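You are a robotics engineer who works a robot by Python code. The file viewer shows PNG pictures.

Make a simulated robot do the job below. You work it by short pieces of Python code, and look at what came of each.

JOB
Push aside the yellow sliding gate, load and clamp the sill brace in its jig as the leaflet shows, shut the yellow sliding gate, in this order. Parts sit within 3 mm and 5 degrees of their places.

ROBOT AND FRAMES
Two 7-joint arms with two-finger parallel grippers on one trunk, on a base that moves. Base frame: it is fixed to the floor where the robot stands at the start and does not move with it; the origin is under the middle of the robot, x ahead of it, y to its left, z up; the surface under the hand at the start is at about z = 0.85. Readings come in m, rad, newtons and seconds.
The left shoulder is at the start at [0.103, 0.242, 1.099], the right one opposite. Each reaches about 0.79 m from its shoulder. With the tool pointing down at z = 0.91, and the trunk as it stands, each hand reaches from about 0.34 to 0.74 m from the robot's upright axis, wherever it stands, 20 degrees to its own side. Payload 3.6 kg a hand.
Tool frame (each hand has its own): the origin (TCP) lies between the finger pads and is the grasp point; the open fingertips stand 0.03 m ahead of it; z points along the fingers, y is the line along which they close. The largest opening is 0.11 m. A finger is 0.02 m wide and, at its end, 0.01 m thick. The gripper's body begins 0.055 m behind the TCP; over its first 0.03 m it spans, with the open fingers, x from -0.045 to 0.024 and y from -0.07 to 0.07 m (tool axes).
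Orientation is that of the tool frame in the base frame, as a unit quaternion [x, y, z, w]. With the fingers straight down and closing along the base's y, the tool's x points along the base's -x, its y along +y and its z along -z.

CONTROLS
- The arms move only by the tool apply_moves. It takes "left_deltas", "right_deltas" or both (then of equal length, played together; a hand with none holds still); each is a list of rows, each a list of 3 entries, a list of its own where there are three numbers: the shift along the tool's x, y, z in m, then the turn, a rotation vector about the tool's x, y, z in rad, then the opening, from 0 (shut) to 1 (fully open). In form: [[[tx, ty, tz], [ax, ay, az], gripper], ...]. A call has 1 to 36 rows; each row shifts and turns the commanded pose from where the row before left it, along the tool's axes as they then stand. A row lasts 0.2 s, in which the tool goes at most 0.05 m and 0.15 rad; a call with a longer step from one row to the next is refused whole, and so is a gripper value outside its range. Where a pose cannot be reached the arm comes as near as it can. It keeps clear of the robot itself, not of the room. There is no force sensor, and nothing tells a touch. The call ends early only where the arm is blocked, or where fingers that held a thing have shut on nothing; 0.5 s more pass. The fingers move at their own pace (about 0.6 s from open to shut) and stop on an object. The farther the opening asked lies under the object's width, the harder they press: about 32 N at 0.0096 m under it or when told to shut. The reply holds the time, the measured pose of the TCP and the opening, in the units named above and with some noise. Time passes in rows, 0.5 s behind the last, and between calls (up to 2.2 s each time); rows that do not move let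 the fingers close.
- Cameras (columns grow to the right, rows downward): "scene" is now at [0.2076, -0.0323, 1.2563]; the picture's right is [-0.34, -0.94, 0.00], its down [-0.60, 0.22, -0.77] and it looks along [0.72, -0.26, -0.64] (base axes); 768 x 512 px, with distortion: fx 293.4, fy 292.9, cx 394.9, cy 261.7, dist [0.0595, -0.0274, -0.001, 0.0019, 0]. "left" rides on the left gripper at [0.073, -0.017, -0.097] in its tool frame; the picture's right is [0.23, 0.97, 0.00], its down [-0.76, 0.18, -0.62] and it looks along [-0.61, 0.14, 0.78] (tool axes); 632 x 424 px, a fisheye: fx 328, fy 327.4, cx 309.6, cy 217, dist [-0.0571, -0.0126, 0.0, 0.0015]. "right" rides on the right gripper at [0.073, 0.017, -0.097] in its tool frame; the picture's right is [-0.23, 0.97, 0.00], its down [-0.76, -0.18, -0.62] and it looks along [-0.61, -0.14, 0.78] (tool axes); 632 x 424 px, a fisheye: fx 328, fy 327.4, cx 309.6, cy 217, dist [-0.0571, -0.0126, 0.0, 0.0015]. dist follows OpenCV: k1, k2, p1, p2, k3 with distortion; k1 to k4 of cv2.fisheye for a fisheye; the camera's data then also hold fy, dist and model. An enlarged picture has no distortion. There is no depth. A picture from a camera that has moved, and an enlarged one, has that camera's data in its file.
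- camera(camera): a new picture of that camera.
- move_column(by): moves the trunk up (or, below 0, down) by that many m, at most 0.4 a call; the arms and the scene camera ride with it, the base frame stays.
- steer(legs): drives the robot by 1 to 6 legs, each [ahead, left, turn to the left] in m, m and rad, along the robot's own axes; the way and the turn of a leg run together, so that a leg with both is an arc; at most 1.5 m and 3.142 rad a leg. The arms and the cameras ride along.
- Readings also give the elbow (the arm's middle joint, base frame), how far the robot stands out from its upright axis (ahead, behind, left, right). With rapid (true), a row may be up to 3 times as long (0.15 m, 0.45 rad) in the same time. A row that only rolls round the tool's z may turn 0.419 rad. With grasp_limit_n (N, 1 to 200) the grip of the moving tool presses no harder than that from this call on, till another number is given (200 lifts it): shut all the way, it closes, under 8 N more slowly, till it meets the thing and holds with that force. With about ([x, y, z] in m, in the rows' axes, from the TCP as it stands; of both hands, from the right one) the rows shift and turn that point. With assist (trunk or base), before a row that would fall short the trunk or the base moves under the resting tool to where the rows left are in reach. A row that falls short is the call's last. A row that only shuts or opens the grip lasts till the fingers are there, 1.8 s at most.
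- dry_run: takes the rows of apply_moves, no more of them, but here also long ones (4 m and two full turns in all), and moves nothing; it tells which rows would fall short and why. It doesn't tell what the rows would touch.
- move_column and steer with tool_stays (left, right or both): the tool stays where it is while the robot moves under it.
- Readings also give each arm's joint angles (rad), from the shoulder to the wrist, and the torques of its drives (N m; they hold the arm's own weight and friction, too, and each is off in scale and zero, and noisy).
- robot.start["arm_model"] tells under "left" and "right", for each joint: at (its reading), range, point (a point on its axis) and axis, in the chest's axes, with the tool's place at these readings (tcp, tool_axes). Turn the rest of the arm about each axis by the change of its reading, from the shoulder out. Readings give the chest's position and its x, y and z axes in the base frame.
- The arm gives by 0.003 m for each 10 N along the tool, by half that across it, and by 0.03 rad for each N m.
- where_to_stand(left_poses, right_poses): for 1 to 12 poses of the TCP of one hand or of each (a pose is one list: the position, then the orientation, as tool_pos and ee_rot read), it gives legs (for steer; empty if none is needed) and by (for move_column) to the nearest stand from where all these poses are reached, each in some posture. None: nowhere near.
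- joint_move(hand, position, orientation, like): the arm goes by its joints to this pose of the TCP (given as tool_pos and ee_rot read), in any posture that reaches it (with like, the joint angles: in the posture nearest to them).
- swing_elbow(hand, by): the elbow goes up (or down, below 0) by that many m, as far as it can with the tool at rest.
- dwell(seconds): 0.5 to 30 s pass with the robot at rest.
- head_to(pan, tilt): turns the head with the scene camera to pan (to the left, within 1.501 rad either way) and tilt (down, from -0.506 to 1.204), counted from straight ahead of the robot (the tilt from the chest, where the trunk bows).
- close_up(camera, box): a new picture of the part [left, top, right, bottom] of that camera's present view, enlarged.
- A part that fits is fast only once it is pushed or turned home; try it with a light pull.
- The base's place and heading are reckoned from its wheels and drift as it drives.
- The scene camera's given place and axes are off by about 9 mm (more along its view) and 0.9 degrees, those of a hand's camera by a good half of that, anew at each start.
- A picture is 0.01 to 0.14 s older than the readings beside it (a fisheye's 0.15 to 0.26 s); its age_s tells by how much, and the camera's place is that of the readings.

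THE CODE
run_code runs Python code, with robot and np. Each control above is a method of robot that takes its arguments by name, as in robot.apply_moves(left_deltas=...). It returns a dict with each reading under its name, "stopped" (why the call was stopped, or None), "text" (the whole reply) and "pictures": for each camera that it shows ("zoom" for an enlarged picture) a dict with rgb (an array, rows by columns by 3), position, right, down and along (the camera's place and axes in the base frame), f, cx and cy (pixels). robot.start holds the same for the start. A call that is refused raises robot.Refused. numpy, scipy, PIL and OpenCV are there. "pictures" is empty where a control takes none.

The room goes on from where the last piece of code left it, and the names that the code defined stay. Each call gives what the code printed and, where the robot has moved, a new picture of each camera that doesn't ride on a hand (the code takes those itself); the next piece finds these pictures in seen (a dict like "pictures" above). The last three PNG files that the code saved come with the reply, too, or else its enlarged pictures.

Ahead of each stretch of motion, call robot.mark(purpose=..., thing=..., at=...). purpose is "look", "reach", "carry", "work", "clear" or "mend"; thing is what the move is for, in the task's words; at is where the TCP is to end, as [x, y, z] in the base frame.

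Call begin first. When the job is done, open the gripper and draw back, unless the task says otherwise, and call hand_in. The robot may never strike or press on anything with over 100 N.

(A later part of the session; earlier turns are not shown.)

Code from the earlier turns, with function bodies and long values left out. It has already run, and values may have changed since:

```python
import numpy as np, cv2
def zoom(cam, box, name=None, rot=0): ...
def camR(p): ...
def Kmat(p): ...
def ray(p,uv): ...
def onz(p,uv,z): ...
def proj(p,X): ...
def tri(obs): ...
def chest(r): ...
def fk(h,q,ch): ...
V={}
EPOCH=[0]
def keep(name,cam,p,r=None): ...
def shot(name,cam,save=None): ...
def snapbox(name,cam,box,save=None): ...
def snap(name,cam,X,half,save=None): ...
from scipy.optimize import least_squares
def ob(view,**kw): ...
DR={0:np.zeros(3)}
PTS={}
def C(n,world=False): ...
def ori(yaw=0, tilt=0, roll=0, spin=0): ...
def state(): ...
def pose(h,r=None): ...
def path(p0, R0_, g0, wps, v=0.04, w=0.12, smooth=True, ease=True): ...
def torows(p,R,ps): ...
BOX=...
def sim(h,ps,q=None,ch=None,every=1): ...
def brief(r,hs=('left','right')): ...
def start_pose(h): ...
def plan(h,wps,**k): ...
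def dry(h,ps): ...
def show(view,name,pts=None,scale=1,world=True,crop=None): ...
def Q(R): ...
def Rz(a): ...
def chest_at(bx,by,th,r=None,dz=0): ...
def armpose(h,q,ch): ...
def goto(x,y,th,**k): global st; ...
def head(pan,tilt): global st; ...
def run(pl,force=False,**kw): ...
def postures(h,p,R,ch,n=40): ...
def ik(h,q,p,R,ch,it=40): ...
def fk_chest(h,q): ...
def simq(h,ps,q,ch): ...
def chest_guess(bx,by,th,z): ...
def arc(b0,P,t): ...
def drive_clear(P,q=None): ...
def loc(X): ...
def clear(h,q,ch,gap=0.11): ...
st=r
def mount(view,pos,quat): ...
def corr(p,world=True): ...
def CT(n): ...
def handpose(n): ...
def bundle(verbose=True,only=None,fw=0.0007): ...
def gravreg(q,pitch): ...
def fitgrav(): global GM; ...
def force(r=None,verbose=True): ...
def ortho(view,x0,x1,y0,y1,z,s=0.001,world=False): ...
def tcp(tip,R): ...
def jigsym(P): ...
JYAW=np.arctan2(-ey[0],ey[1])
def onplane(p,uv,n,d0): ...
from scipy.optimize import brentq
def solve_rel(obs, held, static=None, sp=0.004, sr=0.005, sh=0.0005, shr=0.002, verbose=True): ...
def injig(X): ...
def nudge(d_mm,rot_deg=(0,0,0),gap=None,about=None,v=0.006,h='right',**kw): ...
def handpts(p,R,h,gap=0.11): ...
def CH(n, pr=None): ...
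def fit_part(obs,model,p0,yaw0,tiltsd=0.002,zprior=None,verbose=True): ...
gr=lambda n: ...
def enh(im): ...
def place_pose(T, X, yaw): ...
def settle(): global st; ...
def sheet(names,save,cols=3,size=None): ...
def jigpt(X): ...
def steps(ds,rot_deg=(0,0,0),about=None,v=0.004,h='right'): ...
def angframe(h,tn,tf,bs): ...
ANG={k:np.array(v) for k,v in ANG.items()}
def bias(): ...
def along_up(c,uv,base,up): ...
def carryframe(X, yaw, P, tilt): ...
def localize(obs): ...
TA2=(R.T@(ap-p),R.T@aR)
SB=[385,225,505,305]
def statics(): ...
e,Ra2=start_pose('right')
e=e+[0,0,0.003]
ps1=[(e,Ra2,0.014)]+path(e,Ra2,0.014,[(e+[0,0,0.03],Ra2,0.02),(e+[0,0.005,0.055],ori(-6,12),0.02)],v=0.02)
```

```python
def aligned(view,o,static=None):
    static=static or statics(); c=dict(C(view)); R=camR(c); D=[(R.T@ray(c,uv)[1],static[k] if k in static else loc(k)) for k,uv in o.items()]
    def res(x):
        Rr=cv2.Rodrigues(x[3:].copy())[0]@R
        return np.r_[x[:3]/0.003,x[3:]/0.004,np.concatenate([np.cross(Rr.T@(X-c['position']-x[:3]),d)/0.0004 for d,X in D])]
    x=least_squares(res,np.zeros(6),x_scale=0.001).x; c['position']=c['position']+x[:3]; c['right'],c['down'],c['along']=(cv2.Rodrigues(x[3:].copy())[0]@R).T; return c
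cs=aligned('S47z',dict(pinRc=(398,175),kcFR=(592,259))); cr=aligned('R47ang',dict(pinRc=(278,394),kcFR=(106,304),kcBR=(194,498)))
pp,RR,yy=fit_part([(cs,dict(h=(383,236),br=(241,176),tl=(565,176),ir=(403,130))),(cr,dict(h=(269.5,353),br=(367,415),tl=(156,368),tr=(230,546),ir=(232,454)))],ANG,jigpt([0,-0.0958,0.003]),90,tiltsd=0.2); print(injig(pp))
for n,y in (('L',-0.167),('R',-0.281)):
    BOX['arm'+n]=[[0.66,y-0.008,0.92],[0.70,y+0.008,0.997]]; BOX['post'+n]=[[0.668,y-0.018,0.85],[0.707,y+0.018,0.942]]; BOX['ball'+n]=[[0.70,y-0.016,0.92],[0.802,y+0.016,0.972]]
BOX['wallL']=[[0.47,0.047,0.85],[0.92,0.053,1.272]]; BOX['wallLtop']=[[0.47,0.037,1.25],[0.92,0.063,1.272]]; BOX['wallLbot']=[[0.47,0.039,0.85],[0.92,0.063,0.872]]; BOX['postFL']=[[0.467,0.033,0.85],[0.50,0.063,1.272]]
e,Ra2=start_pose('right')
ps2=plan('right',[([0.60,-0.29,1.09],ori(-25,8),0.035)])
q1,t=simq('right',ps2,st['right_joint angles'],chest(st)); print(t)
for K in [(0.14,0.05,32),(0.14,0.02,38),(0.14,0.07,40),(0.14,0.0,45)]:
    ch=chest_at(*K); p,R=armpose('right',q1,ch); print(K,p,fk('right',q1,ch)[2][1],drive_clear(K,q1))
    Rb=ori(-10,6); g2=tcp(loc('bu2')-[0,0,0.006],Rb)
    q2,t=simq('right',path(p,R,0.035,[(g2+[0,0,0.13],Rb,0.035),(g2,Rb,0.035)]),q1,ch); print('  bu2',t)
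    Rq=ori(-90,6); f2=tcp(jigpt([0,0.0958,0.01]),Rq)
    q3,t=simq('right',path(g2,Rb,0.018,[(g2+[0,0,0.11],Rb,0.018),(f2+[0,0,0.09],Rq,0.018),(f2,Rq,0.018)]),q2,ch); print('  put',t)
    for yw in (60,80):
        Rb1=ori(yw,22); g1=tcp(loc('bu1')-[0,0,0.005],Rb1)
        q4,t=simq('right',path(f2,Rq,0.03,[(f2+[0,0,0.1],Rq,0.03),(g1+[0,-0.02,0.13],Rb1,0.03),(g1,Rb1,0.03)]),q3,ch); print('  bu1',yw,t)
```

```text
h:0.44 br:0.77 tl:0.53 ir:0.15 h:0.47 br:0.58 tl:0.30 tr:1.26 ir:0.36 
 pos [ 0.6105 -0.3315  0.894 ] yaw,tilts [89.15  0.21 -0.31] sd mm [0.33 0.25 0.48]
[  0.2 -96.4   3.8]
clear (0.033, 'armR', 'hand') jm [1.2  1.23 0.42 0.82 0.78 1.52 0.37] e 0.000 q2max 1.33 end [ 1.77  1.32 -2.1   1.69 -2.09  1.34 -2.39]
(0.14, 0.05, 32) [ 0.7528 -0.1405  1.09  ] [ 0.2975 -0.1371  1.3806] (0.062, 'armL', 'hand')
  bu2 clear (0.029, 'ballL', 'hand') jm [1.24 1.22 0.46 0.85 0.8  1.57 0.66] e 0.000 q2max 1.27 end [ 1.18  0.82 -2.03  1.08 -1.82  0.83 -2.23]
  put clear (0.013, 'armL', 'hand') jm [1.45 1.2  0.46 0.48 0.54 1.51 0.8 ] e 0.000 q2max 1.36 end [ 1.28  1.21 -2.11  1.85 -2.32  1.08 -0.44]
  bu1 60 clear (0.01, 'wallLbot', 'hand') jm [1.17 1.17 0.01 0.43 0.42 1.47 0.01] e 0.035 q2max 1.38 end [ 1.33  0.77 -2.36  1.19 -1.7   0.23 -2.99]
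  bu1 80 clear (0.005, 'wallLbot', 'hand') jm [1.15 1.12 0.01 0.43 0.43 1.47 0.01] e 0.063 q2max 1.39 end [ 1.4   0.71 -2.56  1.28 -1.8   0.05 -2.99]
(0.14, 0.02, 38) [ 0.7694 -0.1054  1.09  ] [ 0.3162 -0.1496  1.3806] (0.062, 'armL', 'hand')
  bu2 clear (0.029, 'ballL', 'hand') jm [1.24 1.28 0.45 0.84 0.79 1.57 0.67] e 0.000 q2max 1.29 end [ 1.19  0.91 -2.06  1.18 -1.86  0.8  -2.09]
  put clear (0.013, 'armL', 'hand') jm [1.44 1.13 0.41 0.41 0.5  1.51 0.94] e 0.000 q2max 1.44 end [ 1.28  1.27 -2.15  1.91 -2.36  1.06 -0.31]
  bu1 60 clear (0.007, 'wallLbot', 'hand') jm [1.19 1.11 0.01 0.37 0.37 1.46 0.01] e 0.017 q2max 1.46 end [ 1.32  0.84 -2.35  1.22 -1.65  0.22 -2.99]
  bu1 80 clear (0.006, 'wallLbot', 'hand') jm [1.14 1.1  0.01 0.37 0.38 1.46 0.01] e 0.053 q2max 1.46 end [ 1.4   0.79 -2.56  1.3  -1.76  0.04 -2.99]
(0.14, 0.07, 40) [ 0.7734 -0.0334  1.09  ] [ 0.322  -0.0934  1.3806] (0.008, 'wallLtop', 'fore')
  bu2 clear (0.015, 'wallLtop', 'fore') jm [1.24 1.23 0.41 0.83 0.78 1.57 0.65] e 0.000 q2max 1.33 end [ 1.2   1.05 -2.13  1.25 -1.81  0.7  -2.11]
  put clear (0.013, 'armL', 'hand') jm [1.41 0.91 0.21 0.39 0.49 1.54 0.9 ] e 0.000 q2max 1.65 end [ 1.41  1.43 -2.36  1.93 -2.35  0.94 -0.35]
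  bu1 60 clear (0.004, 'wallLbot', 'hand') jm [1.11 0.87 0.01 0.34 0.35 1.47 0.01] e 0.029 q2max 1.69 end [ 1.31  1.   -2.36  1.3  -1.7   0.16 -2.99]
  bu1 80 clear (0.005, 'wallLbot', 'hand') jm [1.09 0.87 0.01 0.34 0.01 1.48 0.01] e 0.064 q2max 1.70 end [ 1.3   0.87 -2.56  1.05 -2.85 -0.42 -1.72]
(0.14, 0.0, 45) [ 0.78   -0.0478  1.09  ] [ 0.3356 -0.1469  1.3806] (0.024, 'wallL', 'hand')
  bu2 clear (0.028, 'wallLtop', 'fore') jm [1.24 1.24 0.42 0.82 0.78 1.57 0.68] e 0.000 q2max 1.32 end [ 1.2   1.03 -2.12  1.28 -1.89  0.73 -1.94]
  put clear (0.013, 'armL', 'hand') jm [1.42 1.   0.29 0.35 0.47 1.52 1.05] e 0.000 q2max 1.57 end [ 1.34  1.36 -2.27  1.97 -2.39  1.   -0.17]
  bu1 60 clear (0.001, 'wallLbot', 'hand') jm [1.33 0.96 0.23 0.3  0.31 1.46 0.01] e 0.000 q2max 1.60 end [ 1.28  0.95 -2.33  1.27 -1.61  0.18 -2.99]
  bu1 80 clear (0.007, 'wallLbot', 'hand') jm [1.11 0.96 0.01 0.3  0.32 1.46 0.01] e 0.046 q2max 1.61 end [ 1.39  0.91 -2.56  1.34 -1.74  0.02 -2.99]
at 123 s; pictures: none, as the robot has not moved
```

```python
ps2=plan('right',[([0.595,-0.32,1.07],ori(-18,9),0.03),([0.60,-0.29,1.09],ori(-30,6),0.035)])
q1,t=simq('right',ps2,st['right_joint angles'],chest(st)); print(t)
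K=(0.135,0.03,35); ch=chest_at(*K); p,R=armpose('right',q1,ch); print(K,p,drive_clear(K,q1))
q2,t=simq('right',path(p,R,0.035,[(g2+[0,0,0.13],Rb,0.035),(g2,Rb,0.035)]),q1,ch); print('  bu2',t)
q3,t=simq('right',path(g2,Rb,0.018,[(g2+[0,0,0.11],Rb,0.018),(f2+[0,0,0.09],Rq,0.018),(f2,Rq,0.018)]),q2,ch); print('  put',t)
for yw in (-260,-270,-280):
    Rb1=ori(yw,20); g1=tcp(loc('bu1')-[0,0,0.005],Rb1)
    q4,t=simq('right',path(f2,Rq,0.03,[(f2+[0,0,0.12],Rq,0.03),([0.70,-0.1,1.06],ori(-190,12),0.03),(g1+[0,-0.02,0.15],Rb1,0.03),(g1,Rb1,0.03)]),q3,ch); print('  bu1',yw,t)
    f1=tcp(jigpt([0,0,0.038]),Rb1)
    q5,t=simq('right',path(g1,Rb1,0.018,[(g1+[0,-0.02,0.16],Rb1,0.018),(f1+[0,0.04,0.08],Rb1,0.018),(f1+[0,0,0.04],Rb1,0.018),(f1,Rb1,0.018)]),q4,ch); print('  put',t)
print(robot.where_to_stand(right_poses=[g1.tolist()+Q(ori(-270,20)),g2.tolist()+Q(Rb)])['text'])
```

```text
clear (0.036, 'armR', 'hand') jm [1.21 1.2  0.42 0.85 0.8  1.49 0.35] e 0.000 q2max 1.36 end [ 1.76  1.31 -2.1   1.66 -2.05  1.37 -2.35]
(0.135, 0.03, 35) [ 0.7569 -0.1282  1.0901] (0.062, 'armL', 'hand')
  bu2 clear (0.029, 'ballL', 'hand') jm [1.25 1.25 0.47 0.87 0.82 1.55 0.7 ] e 0.000 q2max 1.26 end [ 1.18  0.84 -2.03  1.1  -1.83  0.83 -2.18]
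  put clear (0.013, 'armL', 'hand') jm [1.45 1.19 0.45 0.46 0.53 1.51 0.84] e 0.000 q2max 1.38 end [ 1.28  1.23 -2.12  1.86 -2.33  1.08 -0.39]
  bu1 -260 clear (0.008, 'wallLbot', 'hand') jm [1.39 1.1  0.45 0.4  0.53 1.34 1.26] e 0.000 q2max 1.44 end [ 0.97  0.69 -1.59  0.67 -1.36  0.98  1.45]
  put clear (0.004, 'armR', 'hand') jm [1.67 0.81 0.52 0.59 1.22 1.75 1.14] e 0.000 q2max 1.76 end [ 1.14  1.64 -2.05  1.73 -1.28  0.61  1.5 ]
  bu1 -270 clear (0.012, 'wallLbot', 'hand') jm [1.39 1.13 0.45 0.4  0.53 1.34 1.  ] e 0.000 q2max 1.44 end [ 0.97  0.75 -1.6   0.81 -1.41  0.85  1.75]
  put clear (0.002, 'armR', 'hand') jm [1.67 0.78 0.49 0.54 1.16 1.83 0.88] e 0.000 q2max 1.78 end [ 1.15  1.67 -2.07  1.77 -1.32  0.52  1.74]
  bu1 -280 clear (0.008, 'wallLbot', 'hand') jm [1.39 1.13 0.45 0.4  0.53 1.34 0.72] e 0.000 q2max 1.44 end [ 0.96  0.79 -1.61  0.91 -1.49  0.75  2.07]
  put clear (0.002, 'armR', 'hand') jm [1.67 0.76 0.47 0.49 1.07 1.89 0.61] e 0.000 q2max 1.81 end [ 1.15  1.69 -2.09  1.81 -1.42  0.43  2.04]
legs: [[0.075, 0.0, 0.0], [0.0, 0.0, 0.262]]
by: -0.2
at 123 s; pictures: scene
```

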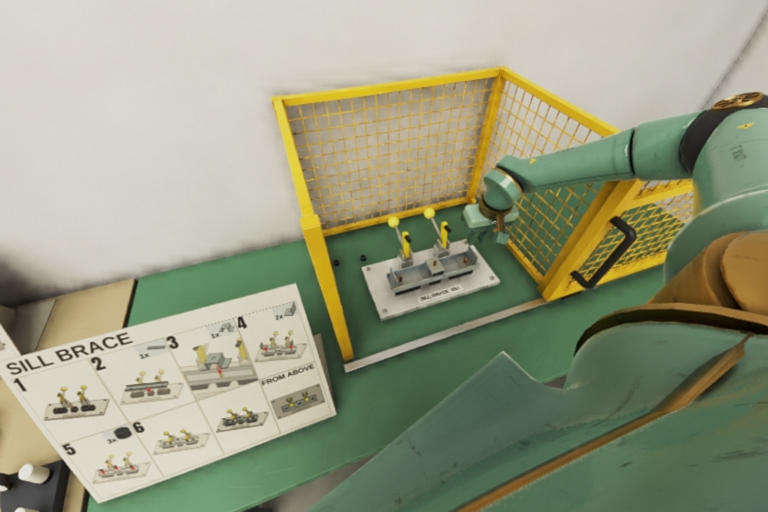

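```python
K=(0.135,0.03,36.5)
robot.mark(purpose="reach", thing="first bushing of the sill brace", at=g2.tolist())
r=run({'right':ps2}); print(drive_clear(K)); assert drive_clear(K)[0]>0.04
r=goto(*K)
shot('S48','scene'); shot('R48','right'); shot('L48','left','c.png'); snap('S48jig','scene',jigpt([0.04,0.02,0]),0.15,'a.png'); show('R48','b.png',[PTS[k] for k in ['bu1','bu2','bBL','ballL','ballR','bBR']],scale=2)
```

```text
t 125.0 stopped None base [0.0667, 0.067, 0.27] chest [0.0805, 0.0701, 1.381]
right [0.6015, -0.2889, 1.0893] [0.259, 0.964, -0.015, 0.05] gap 0.0352 
  q [1.738, 1.302, -2.066, 1.658, -2.065, 1.382, -2.347] 
  tq [13.86, -1.73, 7.07, -0.18, 0.0, -0.14, -0.15] elbow [0.3472, -0.4123, 1.3825]
  err mm [ 1.5  1.1 -0.7] deg [-0.14  0.1  -0.09]
["right joints allow a turn about the tool's z of: [5.411, -0.698]"]
(0.062, 'armL', 'hand')
t 126.6 stopped None base [0.1374, 0.0349, 0.621] chest [0.1434, 0.0399, 1.3801]
left [0.2502, 0.2943, 1.6118] [-0.31, 0.949, 0.012, 0.064] gap 0.1099 
  q [2.897, 0.525, -1.798, 1.548, -1.559, 2.538, -3.026] 
  tq [6.53, -1.15, 3.27, -4.11, 0.05, -0.11, 0.01] elbow [0.0112, 0.4011, 1.6551]
right [0.7548, -0.1231, 1.0899] [0.089, 0.995, -0.009, 0.052] gap 0.0352 
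  q [1.738, 1.304, -2.066, 1.662, -2.066, 1.384, -2.347] 
  tq [14.14, -1.82, 6.72, -0.11, -0.1, -0.14, -0.01] elbow [0.5599, -0.3232, 1.3813]
[]
at 127 s; pictures: scene, c.png, a.png, b.png
```

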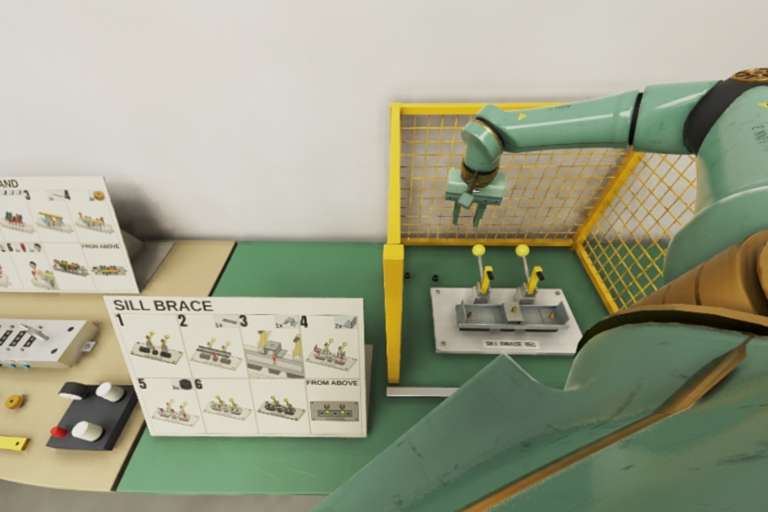

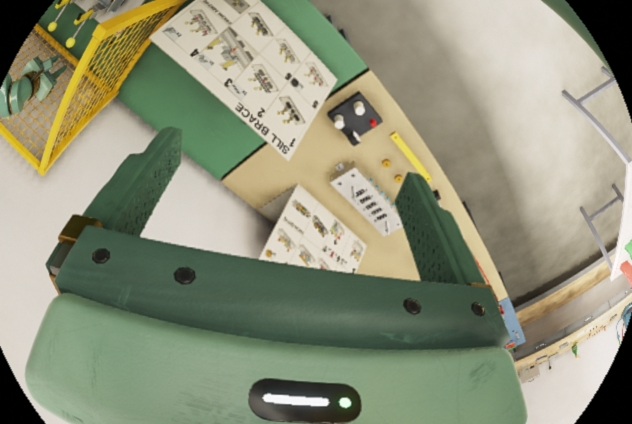

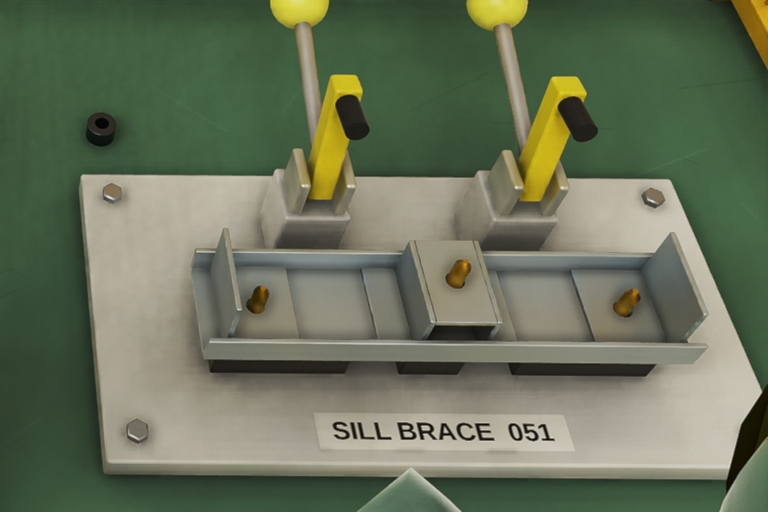

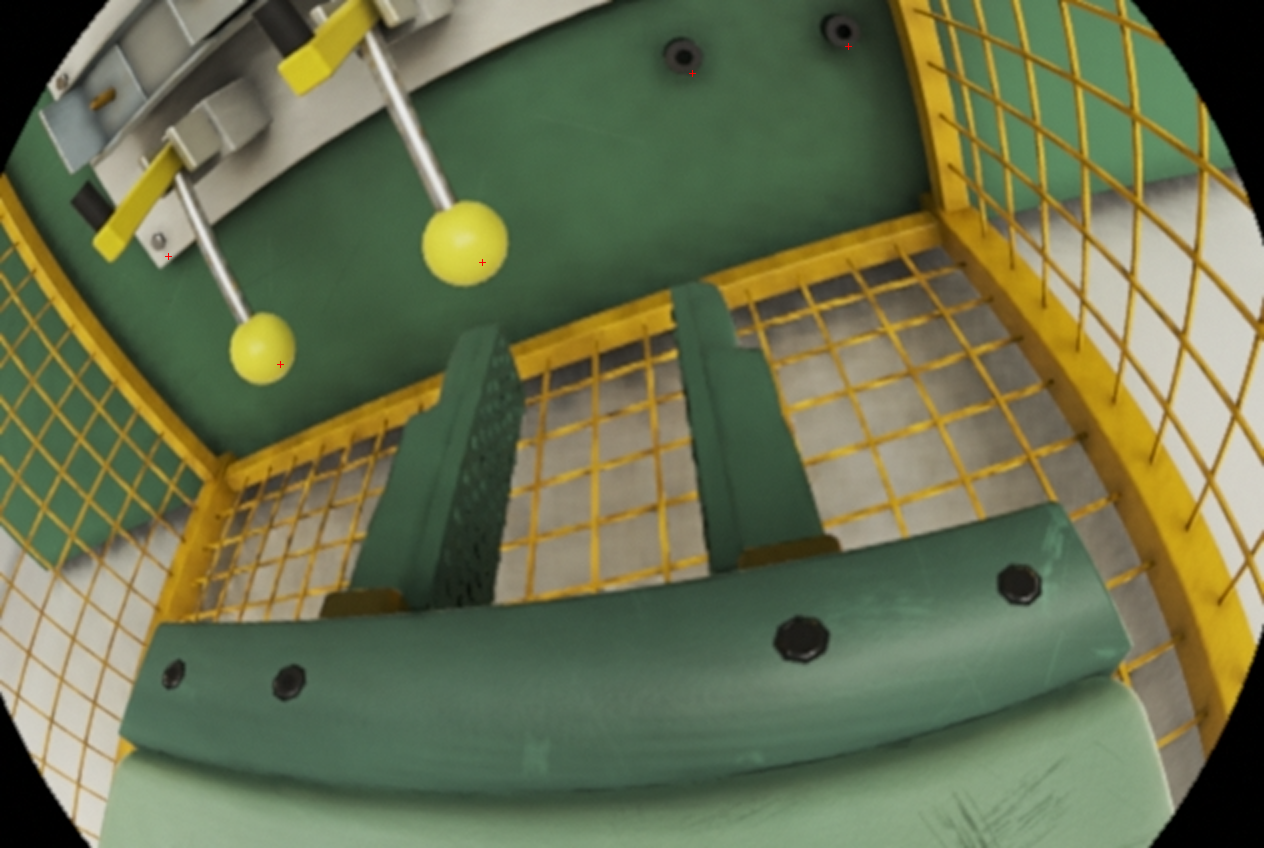

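```python
localize({'S48jig':dict(bFL=(137.5,429),bBL=(112,191.5),bBR=(655,196.5),pinL=(263,286),pinM=(465,260),pinR=(636,290),bu2=(101.5,123),cBL=(81,174),cBR=(670,180))})
jy=np.degrees(JYAW-DR[EPOCH[0]][2]); c=CH('R48')
b2=onz(c,(341.5,28),0.859); b1=onz(c,(421,15.5),0.859); print(b2,loc('bu2'),b1,loc('bu1'))
print('rail foot',onz(c,(455,52),0.847),'mesh foot',onz(c,(465,32),0.869),'ball',onz(c,(232,121.5),0.9565),loc('ballL'))
snapbox('R48cl','right',[20,0,280,210]); snapbox('R48bu','right',[320,0,480,110]); V['R48cl']['hp']=V['R48bu']['hp']=pose('right')
Rb=ori(-10,6); g2=tcp([b2[0],b2[1],0.851],Rb)
ps=plan('right',[(g2+[0,0,0.14],Rb,0.035),(g2+[0,0,0.03],Rb,0.035)],v=0.025)
print(simq('right',ps,st['right_joint angles'],chest(st))[1])
robot.mark(purpose="reach", thing="first bushing of the sill brace", at=g2.tolist())
r=run({'right':ps+[ps[-1]]}); force()
shot('R49','right','a.png'); snapbox('R49bu','right',[230,50,370,190],'b.png'); snap('S49bu','scene',g2-[0,-0.02,0.02],0.06,'c.png');
```

```text
drift [0.0097 0.0044 0.0142] res mm [0.4 0.2 0.1 0.4 0.3 0.1 0.4 0.2 0.6]
[ 0.7506 -0.0776  0.859 ] [ 0.7594 -0.0791  0.8559] [0.7604 0.0029 0.859 ] [0.7693 0.002  0.8559]
rail foot [0.8139 0.0337 0.847 ] mesh foot [0.7851 0.0427 0.869 ] ball [ 0.7636 -0.1812  0.9565] [ 0.772  -0.1824  0.9546]
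clear (0.03, 'ballL', 'hand') jm [1.26 1.28 0.49 0.86 0.8  1.51 0.68] e 0.000 q2max 1.28 end [ 1.26  0.95 -2.04  1.28 -1.93  0.89 -2.11]
t 129.5 stopped None base [0.1373, 0.035, 0.621] chest [0.1451, 0.0385, 1.381]
right [0.7487, -0.0737, 0.909] [0.089, 0.995, -0.004, 0.051] gap 0.0352 
  q [1.237, 0.941, -2.004, 1.264, -1.948, 0.908, -2.115] 
  tq [18.15, 5.65, 4.54, -0.15, -0.15, 0.03, -0.11] elbow [0.5906, -0.2275, 1.2948]
  err mm [ 1.2  3.4 -1.8] deg [ 0.09  0.12 -0.22]
["right joints allow a turn about the tool's z of: [5.585, -0.873]"]
  dtq [ 0.46  0.46 -0.3   0.22 -0.08  0.09 -0.05] F on hand [ 0.2  0.6 -0.7] rest [ 0.42  0.1  -0.21  0.35 -0.05 -0.01 -0.05]
at 129 s; pictures: scene, a.png, b.png, c.png
```

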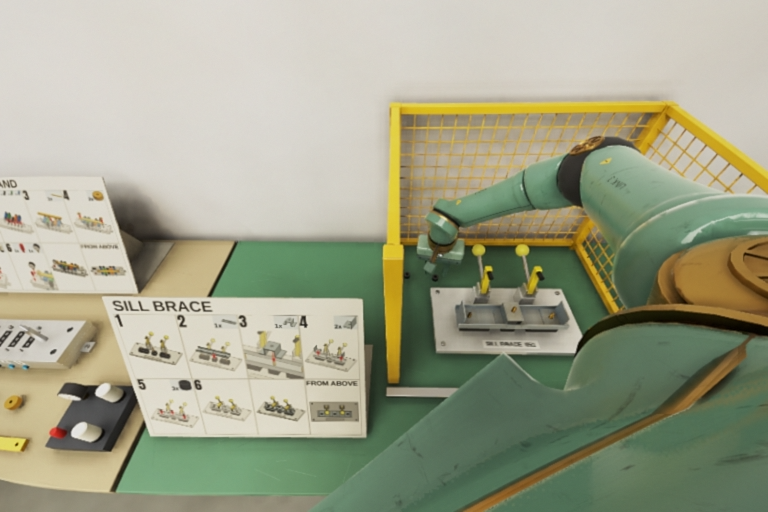

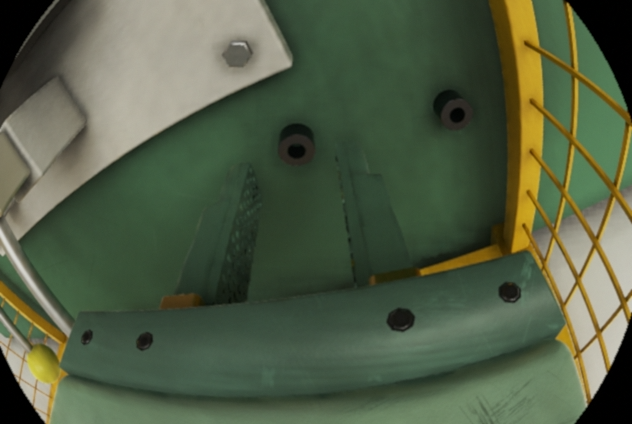

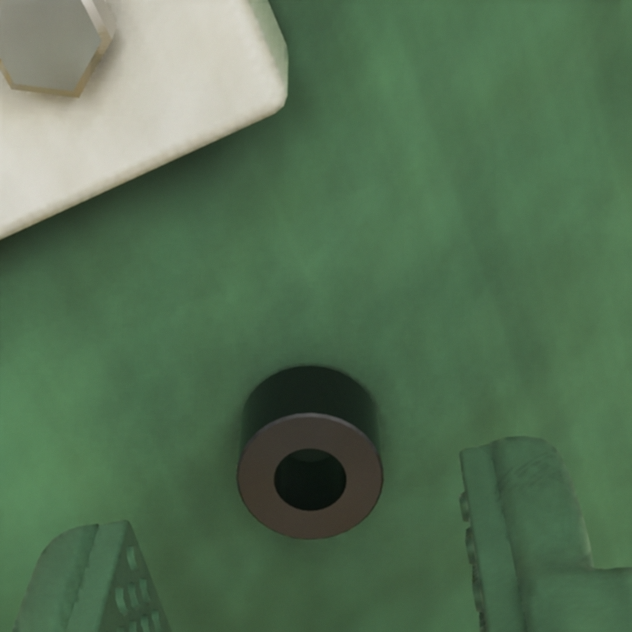

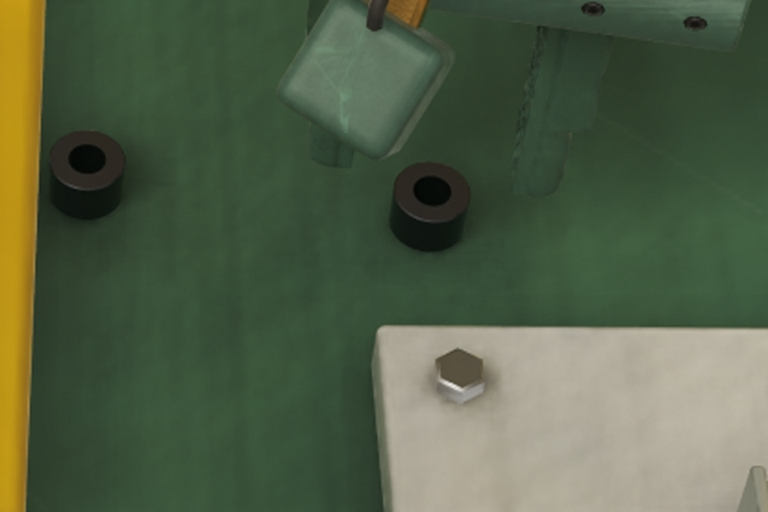

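```python
def fit_bush(c,rim,ctr,upv=np.array([0,0,1.]),r=0.009,h0=None):
    def f(h): 
        cc=onplane(c,ctr,upv,h); return np.mean([np.linalg.norm(onplane(c,uv,upv,h)-cc) for uv in rim])-r
    h1=upv@c['position']; h=brentq(f,h1-0.4,h1-0.03); return onplane(c,ctr,upv,h)
c=CH('R49bu'); B=fit_bush(c,[(237,478),(383,478),(310,413),(310,539.5)],(310.5,479.5)); print(B)
print([(hh,np.linalg.norm((onz(c,(310,366),B[2]-hh)-B)[:2])) for hh in (0.011,0.012,0.013,0.014)])
print('two-view',tri([(c,(310.5,479.5)),(CH('R48',V['R48bu']['hp']),(341.5,28))]))
c2=CH('R49'); print('b1',onz(c2,(456.5,114),B[2]),'dist',np.linalg.norm(onz(c2,(456.5,114),B[2])-B),np.linalg.norm(PTS['bu1']-PTS['bu2']),'rail',onz(c2,(507,150),B[2]-0.012),'mesh',onz(c2,(532,102),B[2]+0.01))
```

```text
[ 0.753  -0.0751  0.8602]
[(0.011, np.float64(0.009325262495418556)), (0.012, np.float64(0.008796250428181253)), (0.013, np.float64(0.008267238950132037)), (0.014, np.float64(0.007738228182107457))]
two-view (array([ 0.7514, -0.0763,  0.8607]), [0.0018223050819756678, 0.0018223050819756073])
b1 [0.7614 0.0052 0.8602] dist 0.08071841757832157 0.08172374007959272 rail [0.8046 0.0414 0.8482] mesh [0.7597 0.0471 0.8702]
at 129 s; pictures: none, as the robot has not moved
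```

```python
b1_hand=onz(c2,(456.5,114),0.8595)
bp,bR=bias(); g2=tcp([B[0]+0.0003,B[1],0.8518],Rb)-bp*[1,1,0.6]
r=run({'right':plan('right',[(g2,Rb,0.033)],v=0.009)}); F=force()
snapbox('R50bu','right',[230,90,370,230],'b.png')
assert np.linalg.norm(pose('right')[0]-g2-bp)<0.004
r=run({'right':[(g2,Rb,0)]}); force()
snapbox('R51bu','right',[230,90,370,230],'a.png');
```

```text
t 130.7 stopped None base [0.1373, 0.035, 0.621] chest [0.1451, 0.0385, 1.381]
right [0.751, -0.0754, 0.882] [0.086, 0.995, -0.004, 0.05] gap 0.032 
  q [1.161, 0.885, -1.983, 1.152, -1.894, 0.852, -2.161] 
  tq [18.59, 6.3, 4.43, -0.31, -0.12, -0.1, -0.05] elbow [0.5885, -0.2192, 1.2753]
  err mm [ 1.9  2.5 -0.7] deg [0.08 0.24 0.12]
["right joints allow a turn about the tool's z of: [5.411, -0.873]"]
  dtq [ 0.69  0.34  0.05  0.26 -0.06 -0.04  0.01] F on hand [-0.1 -0.  -0.9] rest [ 0.28  0.26 -0.15  0.32 -0.04 -0.01  0.01]
t 131.3 stopped None base [0.1373, 0.035, 0.621] chest [0.145, 0.0384, 1.381]
right [0.7504, -0.0751, 0.8822] [0.085, 0.995, -0.004, 0.053] gap 0.0166 
  q [1.164, 0.888, -1.986, 1.164, -1.911, 0.846, -2.14] 
  tq [17.9, 5.63, 4.58, -0.85, -0.02, 0.0, -0.07] elbow [0.5886, -0.2198, 1.2777]
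  err mm [ 1.3  2.8 -0.5] deg [ 0.04 -0.1   0.24]
["right joints allow a turn about the tool's z of: [5.411, -0.873]"]
  dtq [ 0.04 -0.29  0.18 -0.31  0.04  0.06 -0.01] F on hand [ 0.3  0.2 -0.9] rest [-0.16 -0.42  0.11 -0.32  0.04  0.02 -0.01]
at 131 s; pictures: scene, b.png, a.png
```

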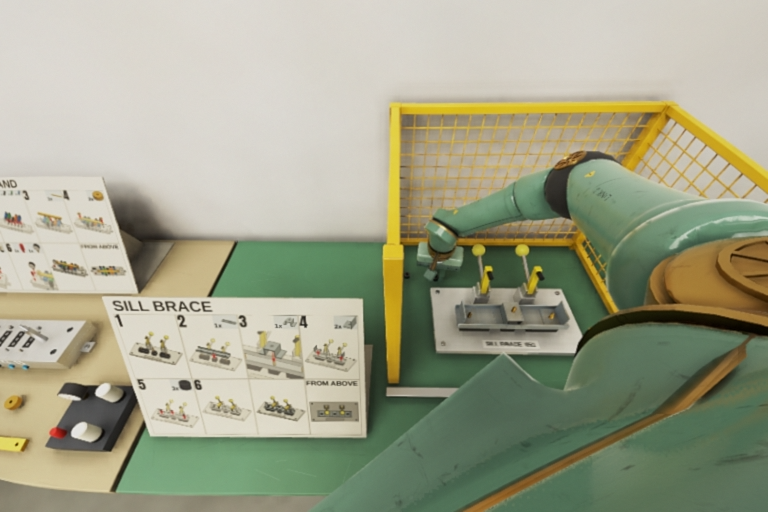

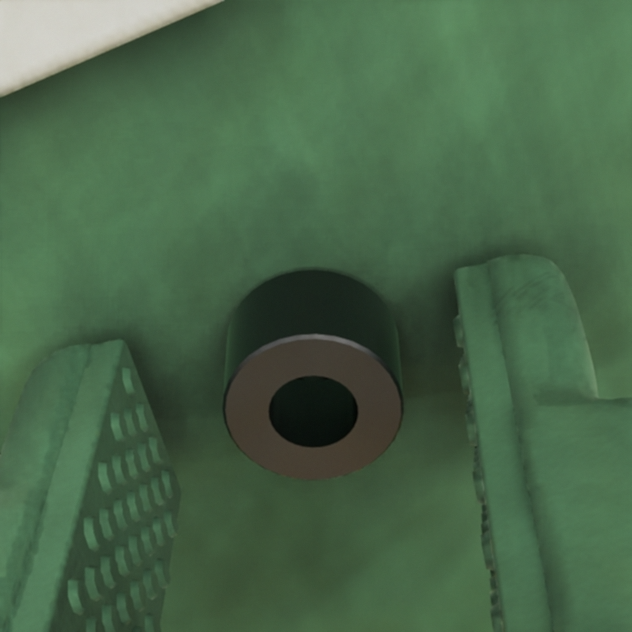

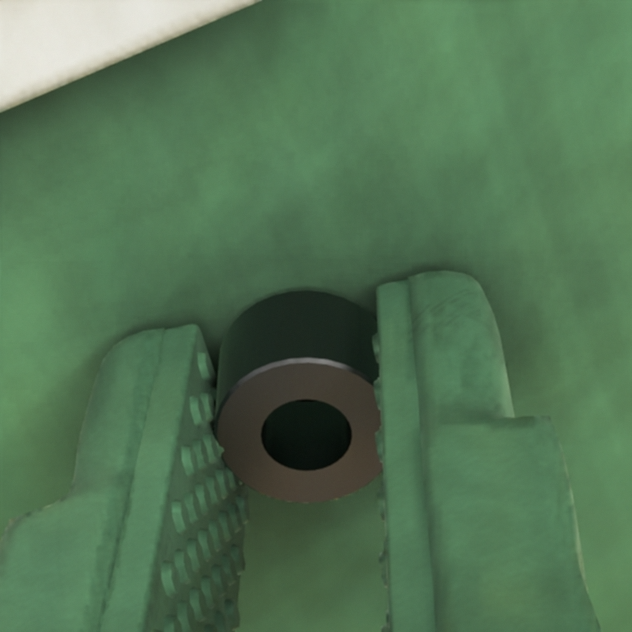

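```python
p,R=pose('right'); upb=R.T@[0,0,1]
Bt=fit_bush(CT('R51bu'),[(215,430),(307,357),(307,503)],(306.5,435),upb); print(Bt)
TB=(Bt-0.012*upb,R.T@Rz(np.radians(-10+0.24)))
OFF=np.array([0.006,-0.004,-0.003])
f2,Rq=place_pose(TB,jigpt([0,0.0948,0.040])-OFF-[0.001,0.002,0],jy-90)
ps=plan('right',[(g2+[0,0,0.09],Rb,0),([0.68,-0.085,1.03],ori(-45,6),0),(f2+[0,0.005,0.06],Rq,0),(f2+[0,0,0.03],Rq,0)],v=0.028,w=0.11)
ps+=path(ps[-1][0],Rq,0,[(f2,Rq,0)],v=0.012); ps+=[ps[-1]]
print(len(ps),simq('right',[(a,b,0.018) for a,b,_ in ps],st['right_joint angles'],chest(st))[1])
robot.mark(purpose="carry", thing="first bushing of the sill brace", at=(f2-[0,0,0.034]).tolist())
r=run({'right':ps}); force()
snapbox('R52bu','right',[230,70,370,210],'a.png'); snapbox('R52w','right',[150,0,520,290],'b.png'); snap('S52z','scene',jigpt([0,0.07,0.03]),0.065,'c.png');
```

```text
[-0.0003 -0.0003  0.0217]
24 clear (0.007, 'wallL', 'hand') jm [1.45 1.15 0.52 0.41 0.49 1.45 0.88] e 0.000 q2max 1.41 end [ 1.3   1.33 -2.05  1.99 -2.37  1.21 -0.44]
t 136.3 stopped None base [0.1373, 0.035, 0.621] chest [0.1458, 0.039, 1.3804]
right [0.6019, -0.1366, 0.9646] [0.708, 0.704, -0.038, 0.037] gap 0.0166 
  q [1.333, 1.321, -2.079, 1.99, -2.358, 1.203, -0.431] 
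  tq [10.11, 4.39, 4.9, 1.86, -0.1, -0.04, -0.04] elbow [0.5467, -0.3346, 1.3385]
  err mm [ 1.7  1.7 -2.1] deg [0.01 0.12 0.12]
["right joints allow a turn about the tool's z of: [3.491, -2.618]"]
  dtq [-0.91  0.04  0.11 -0.03 -0.11 -0.14  0.02] F on hand [-0.5 -0.4  1.7] rest [-0.78  0.24  0.17  0.15 -0.03  0.    0.02]
at 136 s; pictures: scene, a.png, b.png, c.png
```

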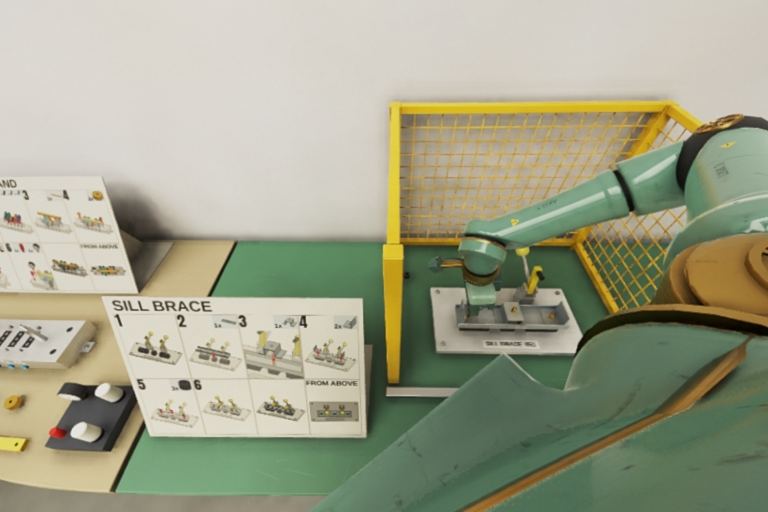

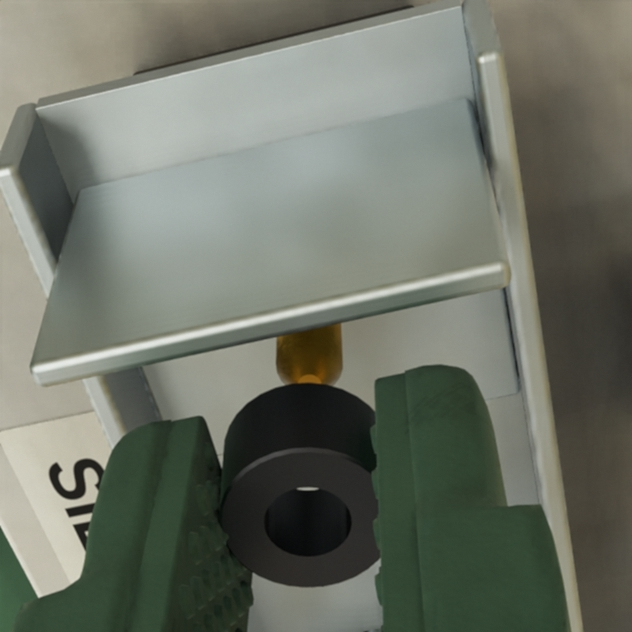

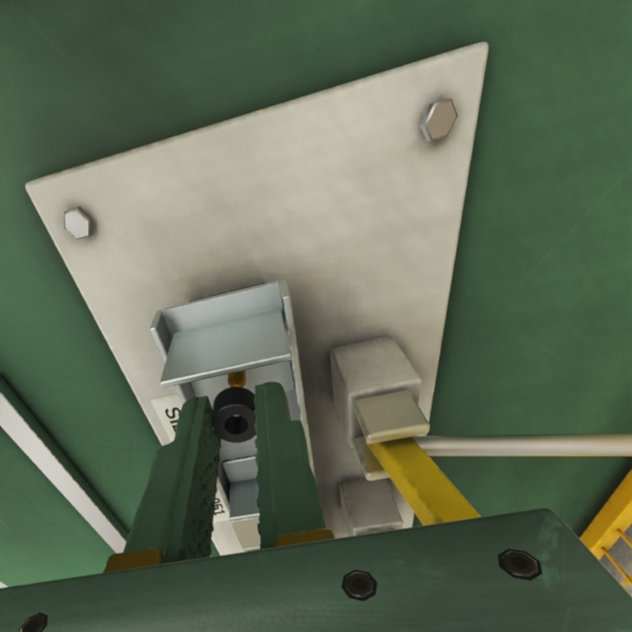

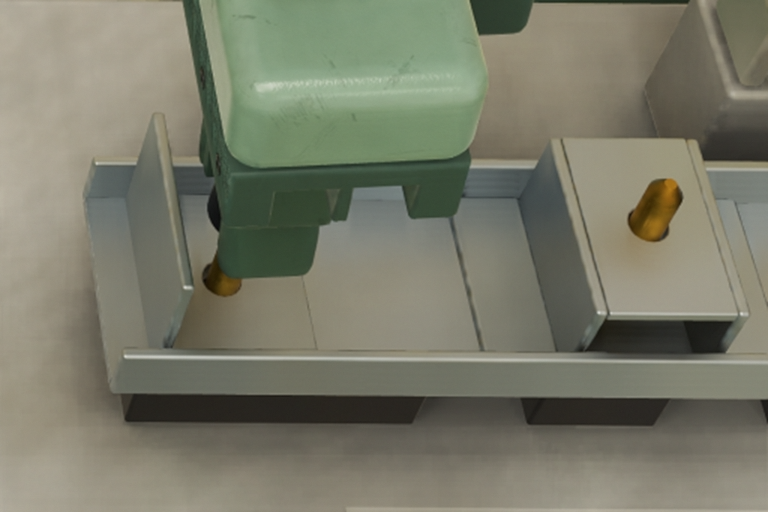

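```python
_st3=statics
def statics():
    s=_st3()
    for n,sx,sy in (('kaFL',-1,1),('kaFR',-1,-1),('kaBL',1,1),('kaBR',1,-1)): s[n]=jigpt([sx*0.0232,sy*(0.0958+0.0185+0.0005),0.0425])
    return s
heldB={'top':TB[0]+0.012*TB[1][:,2],'bot':TB[0]}
o52={'R52bu':dict(top=(308,521.5),pinLc=(310,384),kcFL=(5,172),kcBL=(489,57),kaFL=(40,372),kaBL=(502,272)),'R52w':dict(bFL=(77,222),bBL=(440,119),cFL=(26,186),cBL=(488,42))}
p_,R_,H=solve_rel(o52,heldB,statics())
for k in H: print(k,injig(H[k]))
print(np.linalg.norm(onplane(CT('R52bu'),(308,383.5),upb,upb@TB[0])-TB[0]))
```

```text
R52bu.top:0.0 R52bu.pinLc:0.2 R52bu.kcFL:0.4 R52bu.kcBL:0.2 R52bu.kaFL:0.5 R52bu.kaBL:0.4 R52w.bFL:0.8 R52w.bBL:0.3 R52w.cFL:0.7 R52w.cBL:0.6 
hand true-reading mm [ 5.4 -0.2  1.4] deg [ 0.04 -0.09  0.01] in hand [0.1 0.  0.1] [ 0. -0. -0.] sd [0.36 0.58 0.76]
top [ 0.1 98.4 54.1]
bot [ 0.1 98.5 42.1]
0.00877742675403431
at 136 s; pictures: none, as the robot has not moved
```

```python
F=steps([[0,-2.3,-7],[0,0,-16]],v=0.005)
snapbox('R53bu','right',[230,70,370,210],'a.png');
```

```text
t 137.8 stopped None base [0.1373, 0.035, 0.621] chest [0.1456, 0.0395, 1.3804]
right [0.6016, -0.1366, 0.9442] [0.707, 0.705, -0.037, 0.035] gap 0.0166 
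  q [1.274, 1.283, -2.079, 1.929, -2.353, 1.129, -0.4] 
  tq [10.06, 6.37, 4.25, 0.55, -0.29, 0.31, -0.1] elbow [0.557, -0.3264, 1.3323]
  err mm [1.4 4.  0.5] deg [0.26 0.21 0.27]
["right joints allow a turn about the tool's z of: [3.491, -2.793]"]
  dtq [-1.25  1.21 -0.3  -1.31 -0.3   0.21 -0.04] F on hand [-1.6  2.1  1.9] rest [-0.83  0.31  0.29 -0.11  0.02 -0.   -0.04]
at 138 s; pictures: scene, a.png
```

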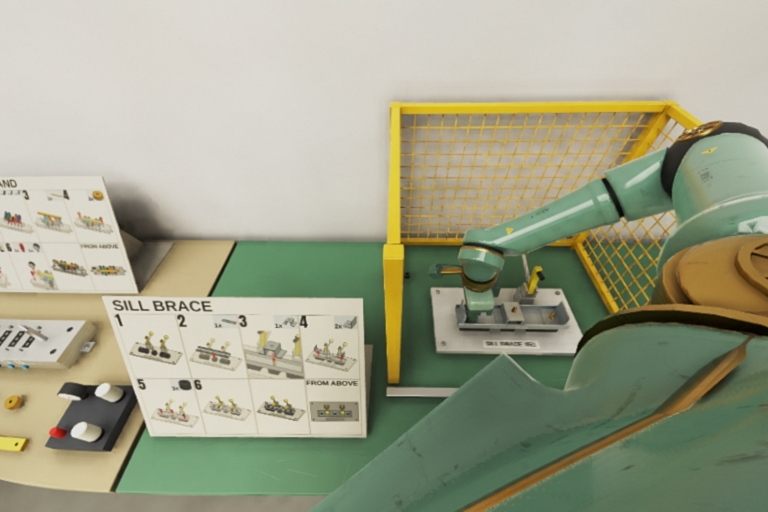

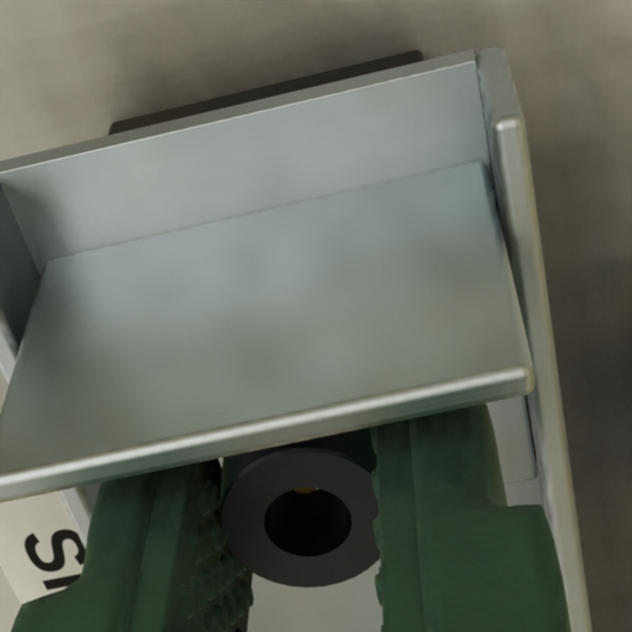

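```python
F=steps([[-0.4,0.5,-3],[0,0,-13]],v=0.004)
snapbox('R54bu','right',[230,70,370,210],'a.png'); snap('S54z','scene',jigpt([0,0.07,0.03]),0.065,'b.png');
```

```text
t 139.3 stopped None base [0.1373, 0.0349, 0.619] chest [0.1424, 0.0389, 1.3805]
right [0.602, -0.1368, 0.9335] [0.709, 0.704, -0.036, 0.038] gap 0.0166 
  q [1.248, 1.258, -2.077, 1.899, -2.356, 1.105, -0.38] 
  tq [4.11, 2.32, 1.71, -0.16, -0.13, -0.7, -0.08] elbow [0.5556, -0.3208, 1.3244]
  err mm [2.2 3.3 5.8] deg [ 0.1  -0.12  0.05]
["right joints allow a turn about the tool's z of: [3.491, -2.793]"]
  dtq [-7.44 -3.14 -2.74 -1.99 -0.14 -0.81 -0.02] F on hand [-1.4 -1.9 24.7] rest [-2.32 -1.05  0.88 -0.35  0.02  0.07 -0.02]
at 139 s; pictures: scene, a.png, b.png
```

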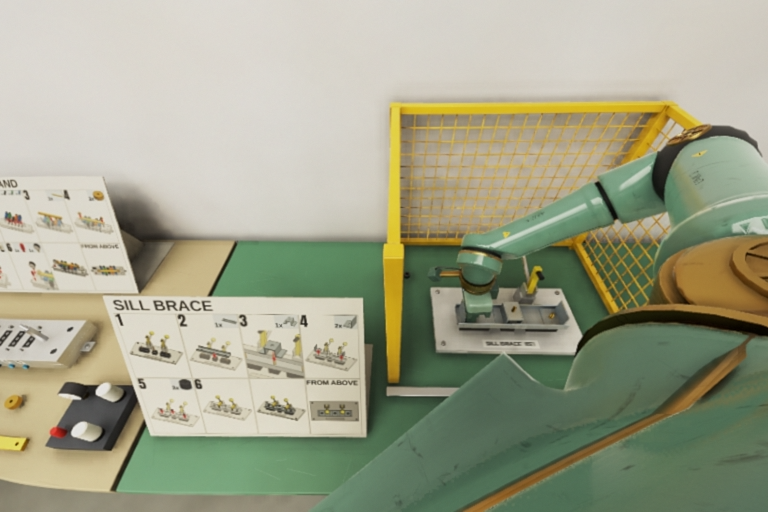

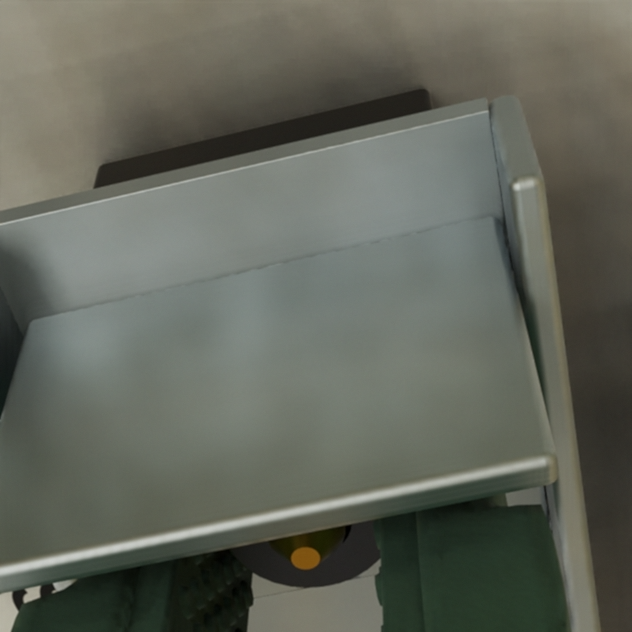

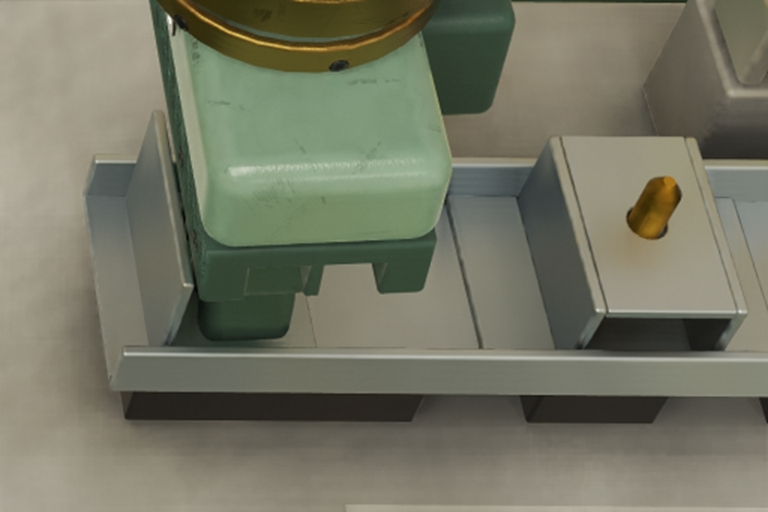

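```python
print(along_up(CT('R54bu'),(305.5,558),heldB['top'],TB[1][:,2]))
BOX['wallL']=[[0.47,0.053,0.85],[0.92,0.059,1.272]]; BOX['wallLbot']=[[0.47,0.046,0.85],[0.92,0.066,0.872]]
f2,Rq=start_pose('right'); f2=f2+[0,0,0.005]
ps1=[(f2,Rq,0.024)]+path(f2,Rq,0.024,[(f2+[0,0,0.02],Rq,0.024),(f2+[0,0,0.06],Rq,0.024)],v=0.018)
Rb1=ori(-270,18); g1=tcp([b1_hand[0],b1_hand[1]-0.002,0.853],Rb1); g1h=g1+[0,-0.004,0.04]
ps2=path(ps1[-1][0],Rq,0.024,[(f2+[0.01,0,0.12],ori(-115,7),0.03),([0.69,-0.11,1.07],ori(-190,12),0.035),(g1+[0,-0.025,0.16],Rb1,0.035),(g1h+[0,0,0.05],Rb1,0.035),(g1h,Rb1,0.035)],v=0.025,w=0.14)
q1,t=simq('right',ps1,st['right_joint angles'],chest(st)); print(t)
print(len(ps2)); sim('right',ps2,q1,every=3); dry('right',ps1+ps2[::2]+[(g1,Rb1,0.035)])
```

```text
(np.float64(0.005432721863027459), np.float64(0.00026480805134582863))
clear (0.012, 'armL', 'hand') jm [1.58 1.18 0.49 0.46 0.5  1.58 2.51] e 0.000 q2max 1.39 end [ 1.38  1.39 -2.06  2.05 -2.35  1.29 -0.49]
29
0 [ 0.601 -0.14   1.002] [ 1.4   1.4  -2.04  2.06 -2.34  1.32 -0.46] 0.0 el [ 0.54 -0.35  1.35] (0.031, 'armL', 'hand')
3 [ 0.614 -0.139  1.051] [ 1.5   1.45 -1.96  2.07 -2.24  1.52 -0.24] 0.0 el [ 0.53 -0.36  1.36] (0.033, 'armL', 'hand')
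6 [ 0.638 -0.13   1.059] [ 1.5   1.4  -1.91  1.94 -2.12  1.55  0.03] 0.0 el [ 0.54 -0.35  1.36] (0.037, 'armL', 'hand')
9 [ 0.663 -0.12   1.064] [ 1.49  1.35 -1.87  1.8  -2.    1.55  0.32] 0.0 el [ 0.55 -0.34  1.36] (0.045, 'armL', 'hand')
12 [ 0.688 -0.11   1.069] [ 1.47  1.31 -1.82  1.67 -1.9   1.54  0.62] 0.0 el [ 0.56 -0.32  1.36] (0.054, 'armL', 'hand')
15 [ 0.709 -0.089  1.062] [ 1.42  1.26 -1.77  1.56 -1.79  1.44  0.98] 0.0 el [ 0.56 -0.31  1.35] (0.054, 'back', 'hand')
18 [ 0.731 -0.065  1.054] [ 1.36  1.22 -1.71  1.49 -1.71  1.31  1.38] 0.0 el [ 0.57 -0.3   1.34] (0.063, 'wallL', 'hand')
21 [ 0.752 -0.042  1.046] [ 1.31  1.17 -1.67  1.44 -1.7   1.17  1.83] 0.0 el [ 0.57 -0.29  1.34] (0.048, 'wallL', 'hand')
24 [ 0.762 -0.02   1.006] [ 1.22  1.07 -1.66  1.34 -1.68  1.03  2.07] 0.0 el [ 0.58 -0.27  1.31] (0.032, 'wallL', 'hand')
27 [ 0.762 -0.01   0.934] [ 1.08  0.93 -1.64  1.12 -1.6   0.91  1.99] 0.0 el [ 0.58 -0.23  1.27] (0.021, 'wallL', 'hand')
28 [ 0.762 -0.01   0.922] [ 1.05  0.9  -1.63  1.07 -1.57  0.89  1.96] 0.0 el [ 0.58 -0.22  1.27] (0.021, 'wallL', 'hand')
every row is in reach
at 139 s; pictures: scene
```

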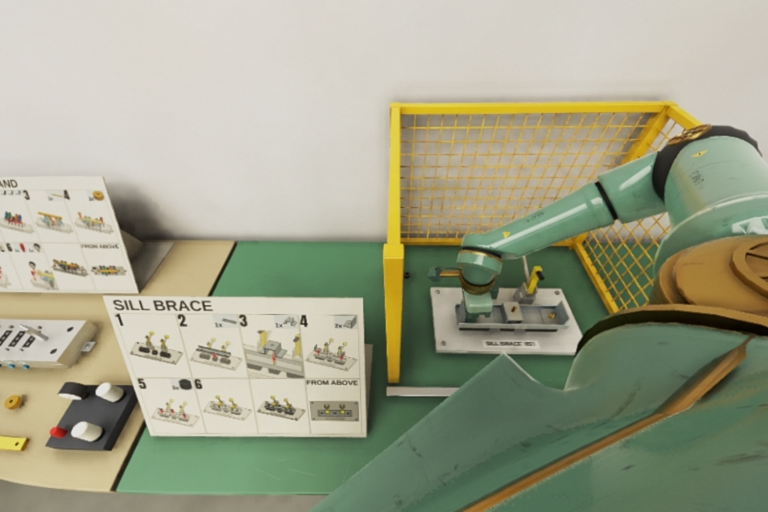

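```python
robot.mark(purpose="clear", thing="first bushing of the sill brace", at=ps1[-1][0].tolist())
r=run({'right':ps1}); snapbox('R55bu','right',[230,40,370,180])
robot.mark(purpose="reach", thing="second bushing of the sill brace", at=g1.tolist())
r=run({'right':ps2+[ps2[-1]]}); force()
shot('R56','right','a.png'); snapbox('R56bu','right',[220,30,360,170],'b.png'); snap('S56z','scene',jigpt([0,0.07,0.03]),0.065,'c.png');
```

```text
t 141.0 stopped None base [0.1373, 0.035, 0.621] chest [0.1456, 0.0396, 1.3802]
right [0.602, -0.1385, 0.9917] [0.709, 0.703, -0.037, 0.038] gap 0.0237 
  q [1.368, 1.386, -2.032, 2.054, -2.36, 1.297, -0.494] 
  tq [10.85, 4.09, 5.24, 1.2, 0.03, 0.06, -0.12] elbow [0.5401, -0.3455, 1.3474]
  err mm [ 2.2  1.6 -1. ] deg [ 0.01 -0.05 -0.04]
["right joints allow a turn about the tool's z of: [3.491, -2.618]"]
t 147.1 stopped None base [0.1373, 0.035, 0.621] chest [0.1456, 0.0397, 1.3802]
right [0.7629, -0.0059, 0.9208] [-0.698, 0.699, 0.111, 0.112] gap 0.0337 
  q [1.045, 0.899, -1.62, 1.086, -1.6, 0.892, 1.988] 
  tq [19.08, 7.68, 5.22, 0.66, 0.04, -0.19, -0.03] elbow [0.58, -0.2218, 1.2602]
  err mm [ 1.   3.9 -0.7] deg [ 0.14 -0.07 -0.09]
["right joints allow a turn about the tool's z of: [1.047, -4.887]"]
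  dtq [ 0.8   0.41 -0.18  0.24 -0.14 -0.09  0.03] F on hand [-0.5  0.2  0.1] rest [ 0.67  0.17 -0.22  0.47 -0.07 -0.01  0.03]
at 147 s; pictures: scene, a.png, b.png, c.png
```

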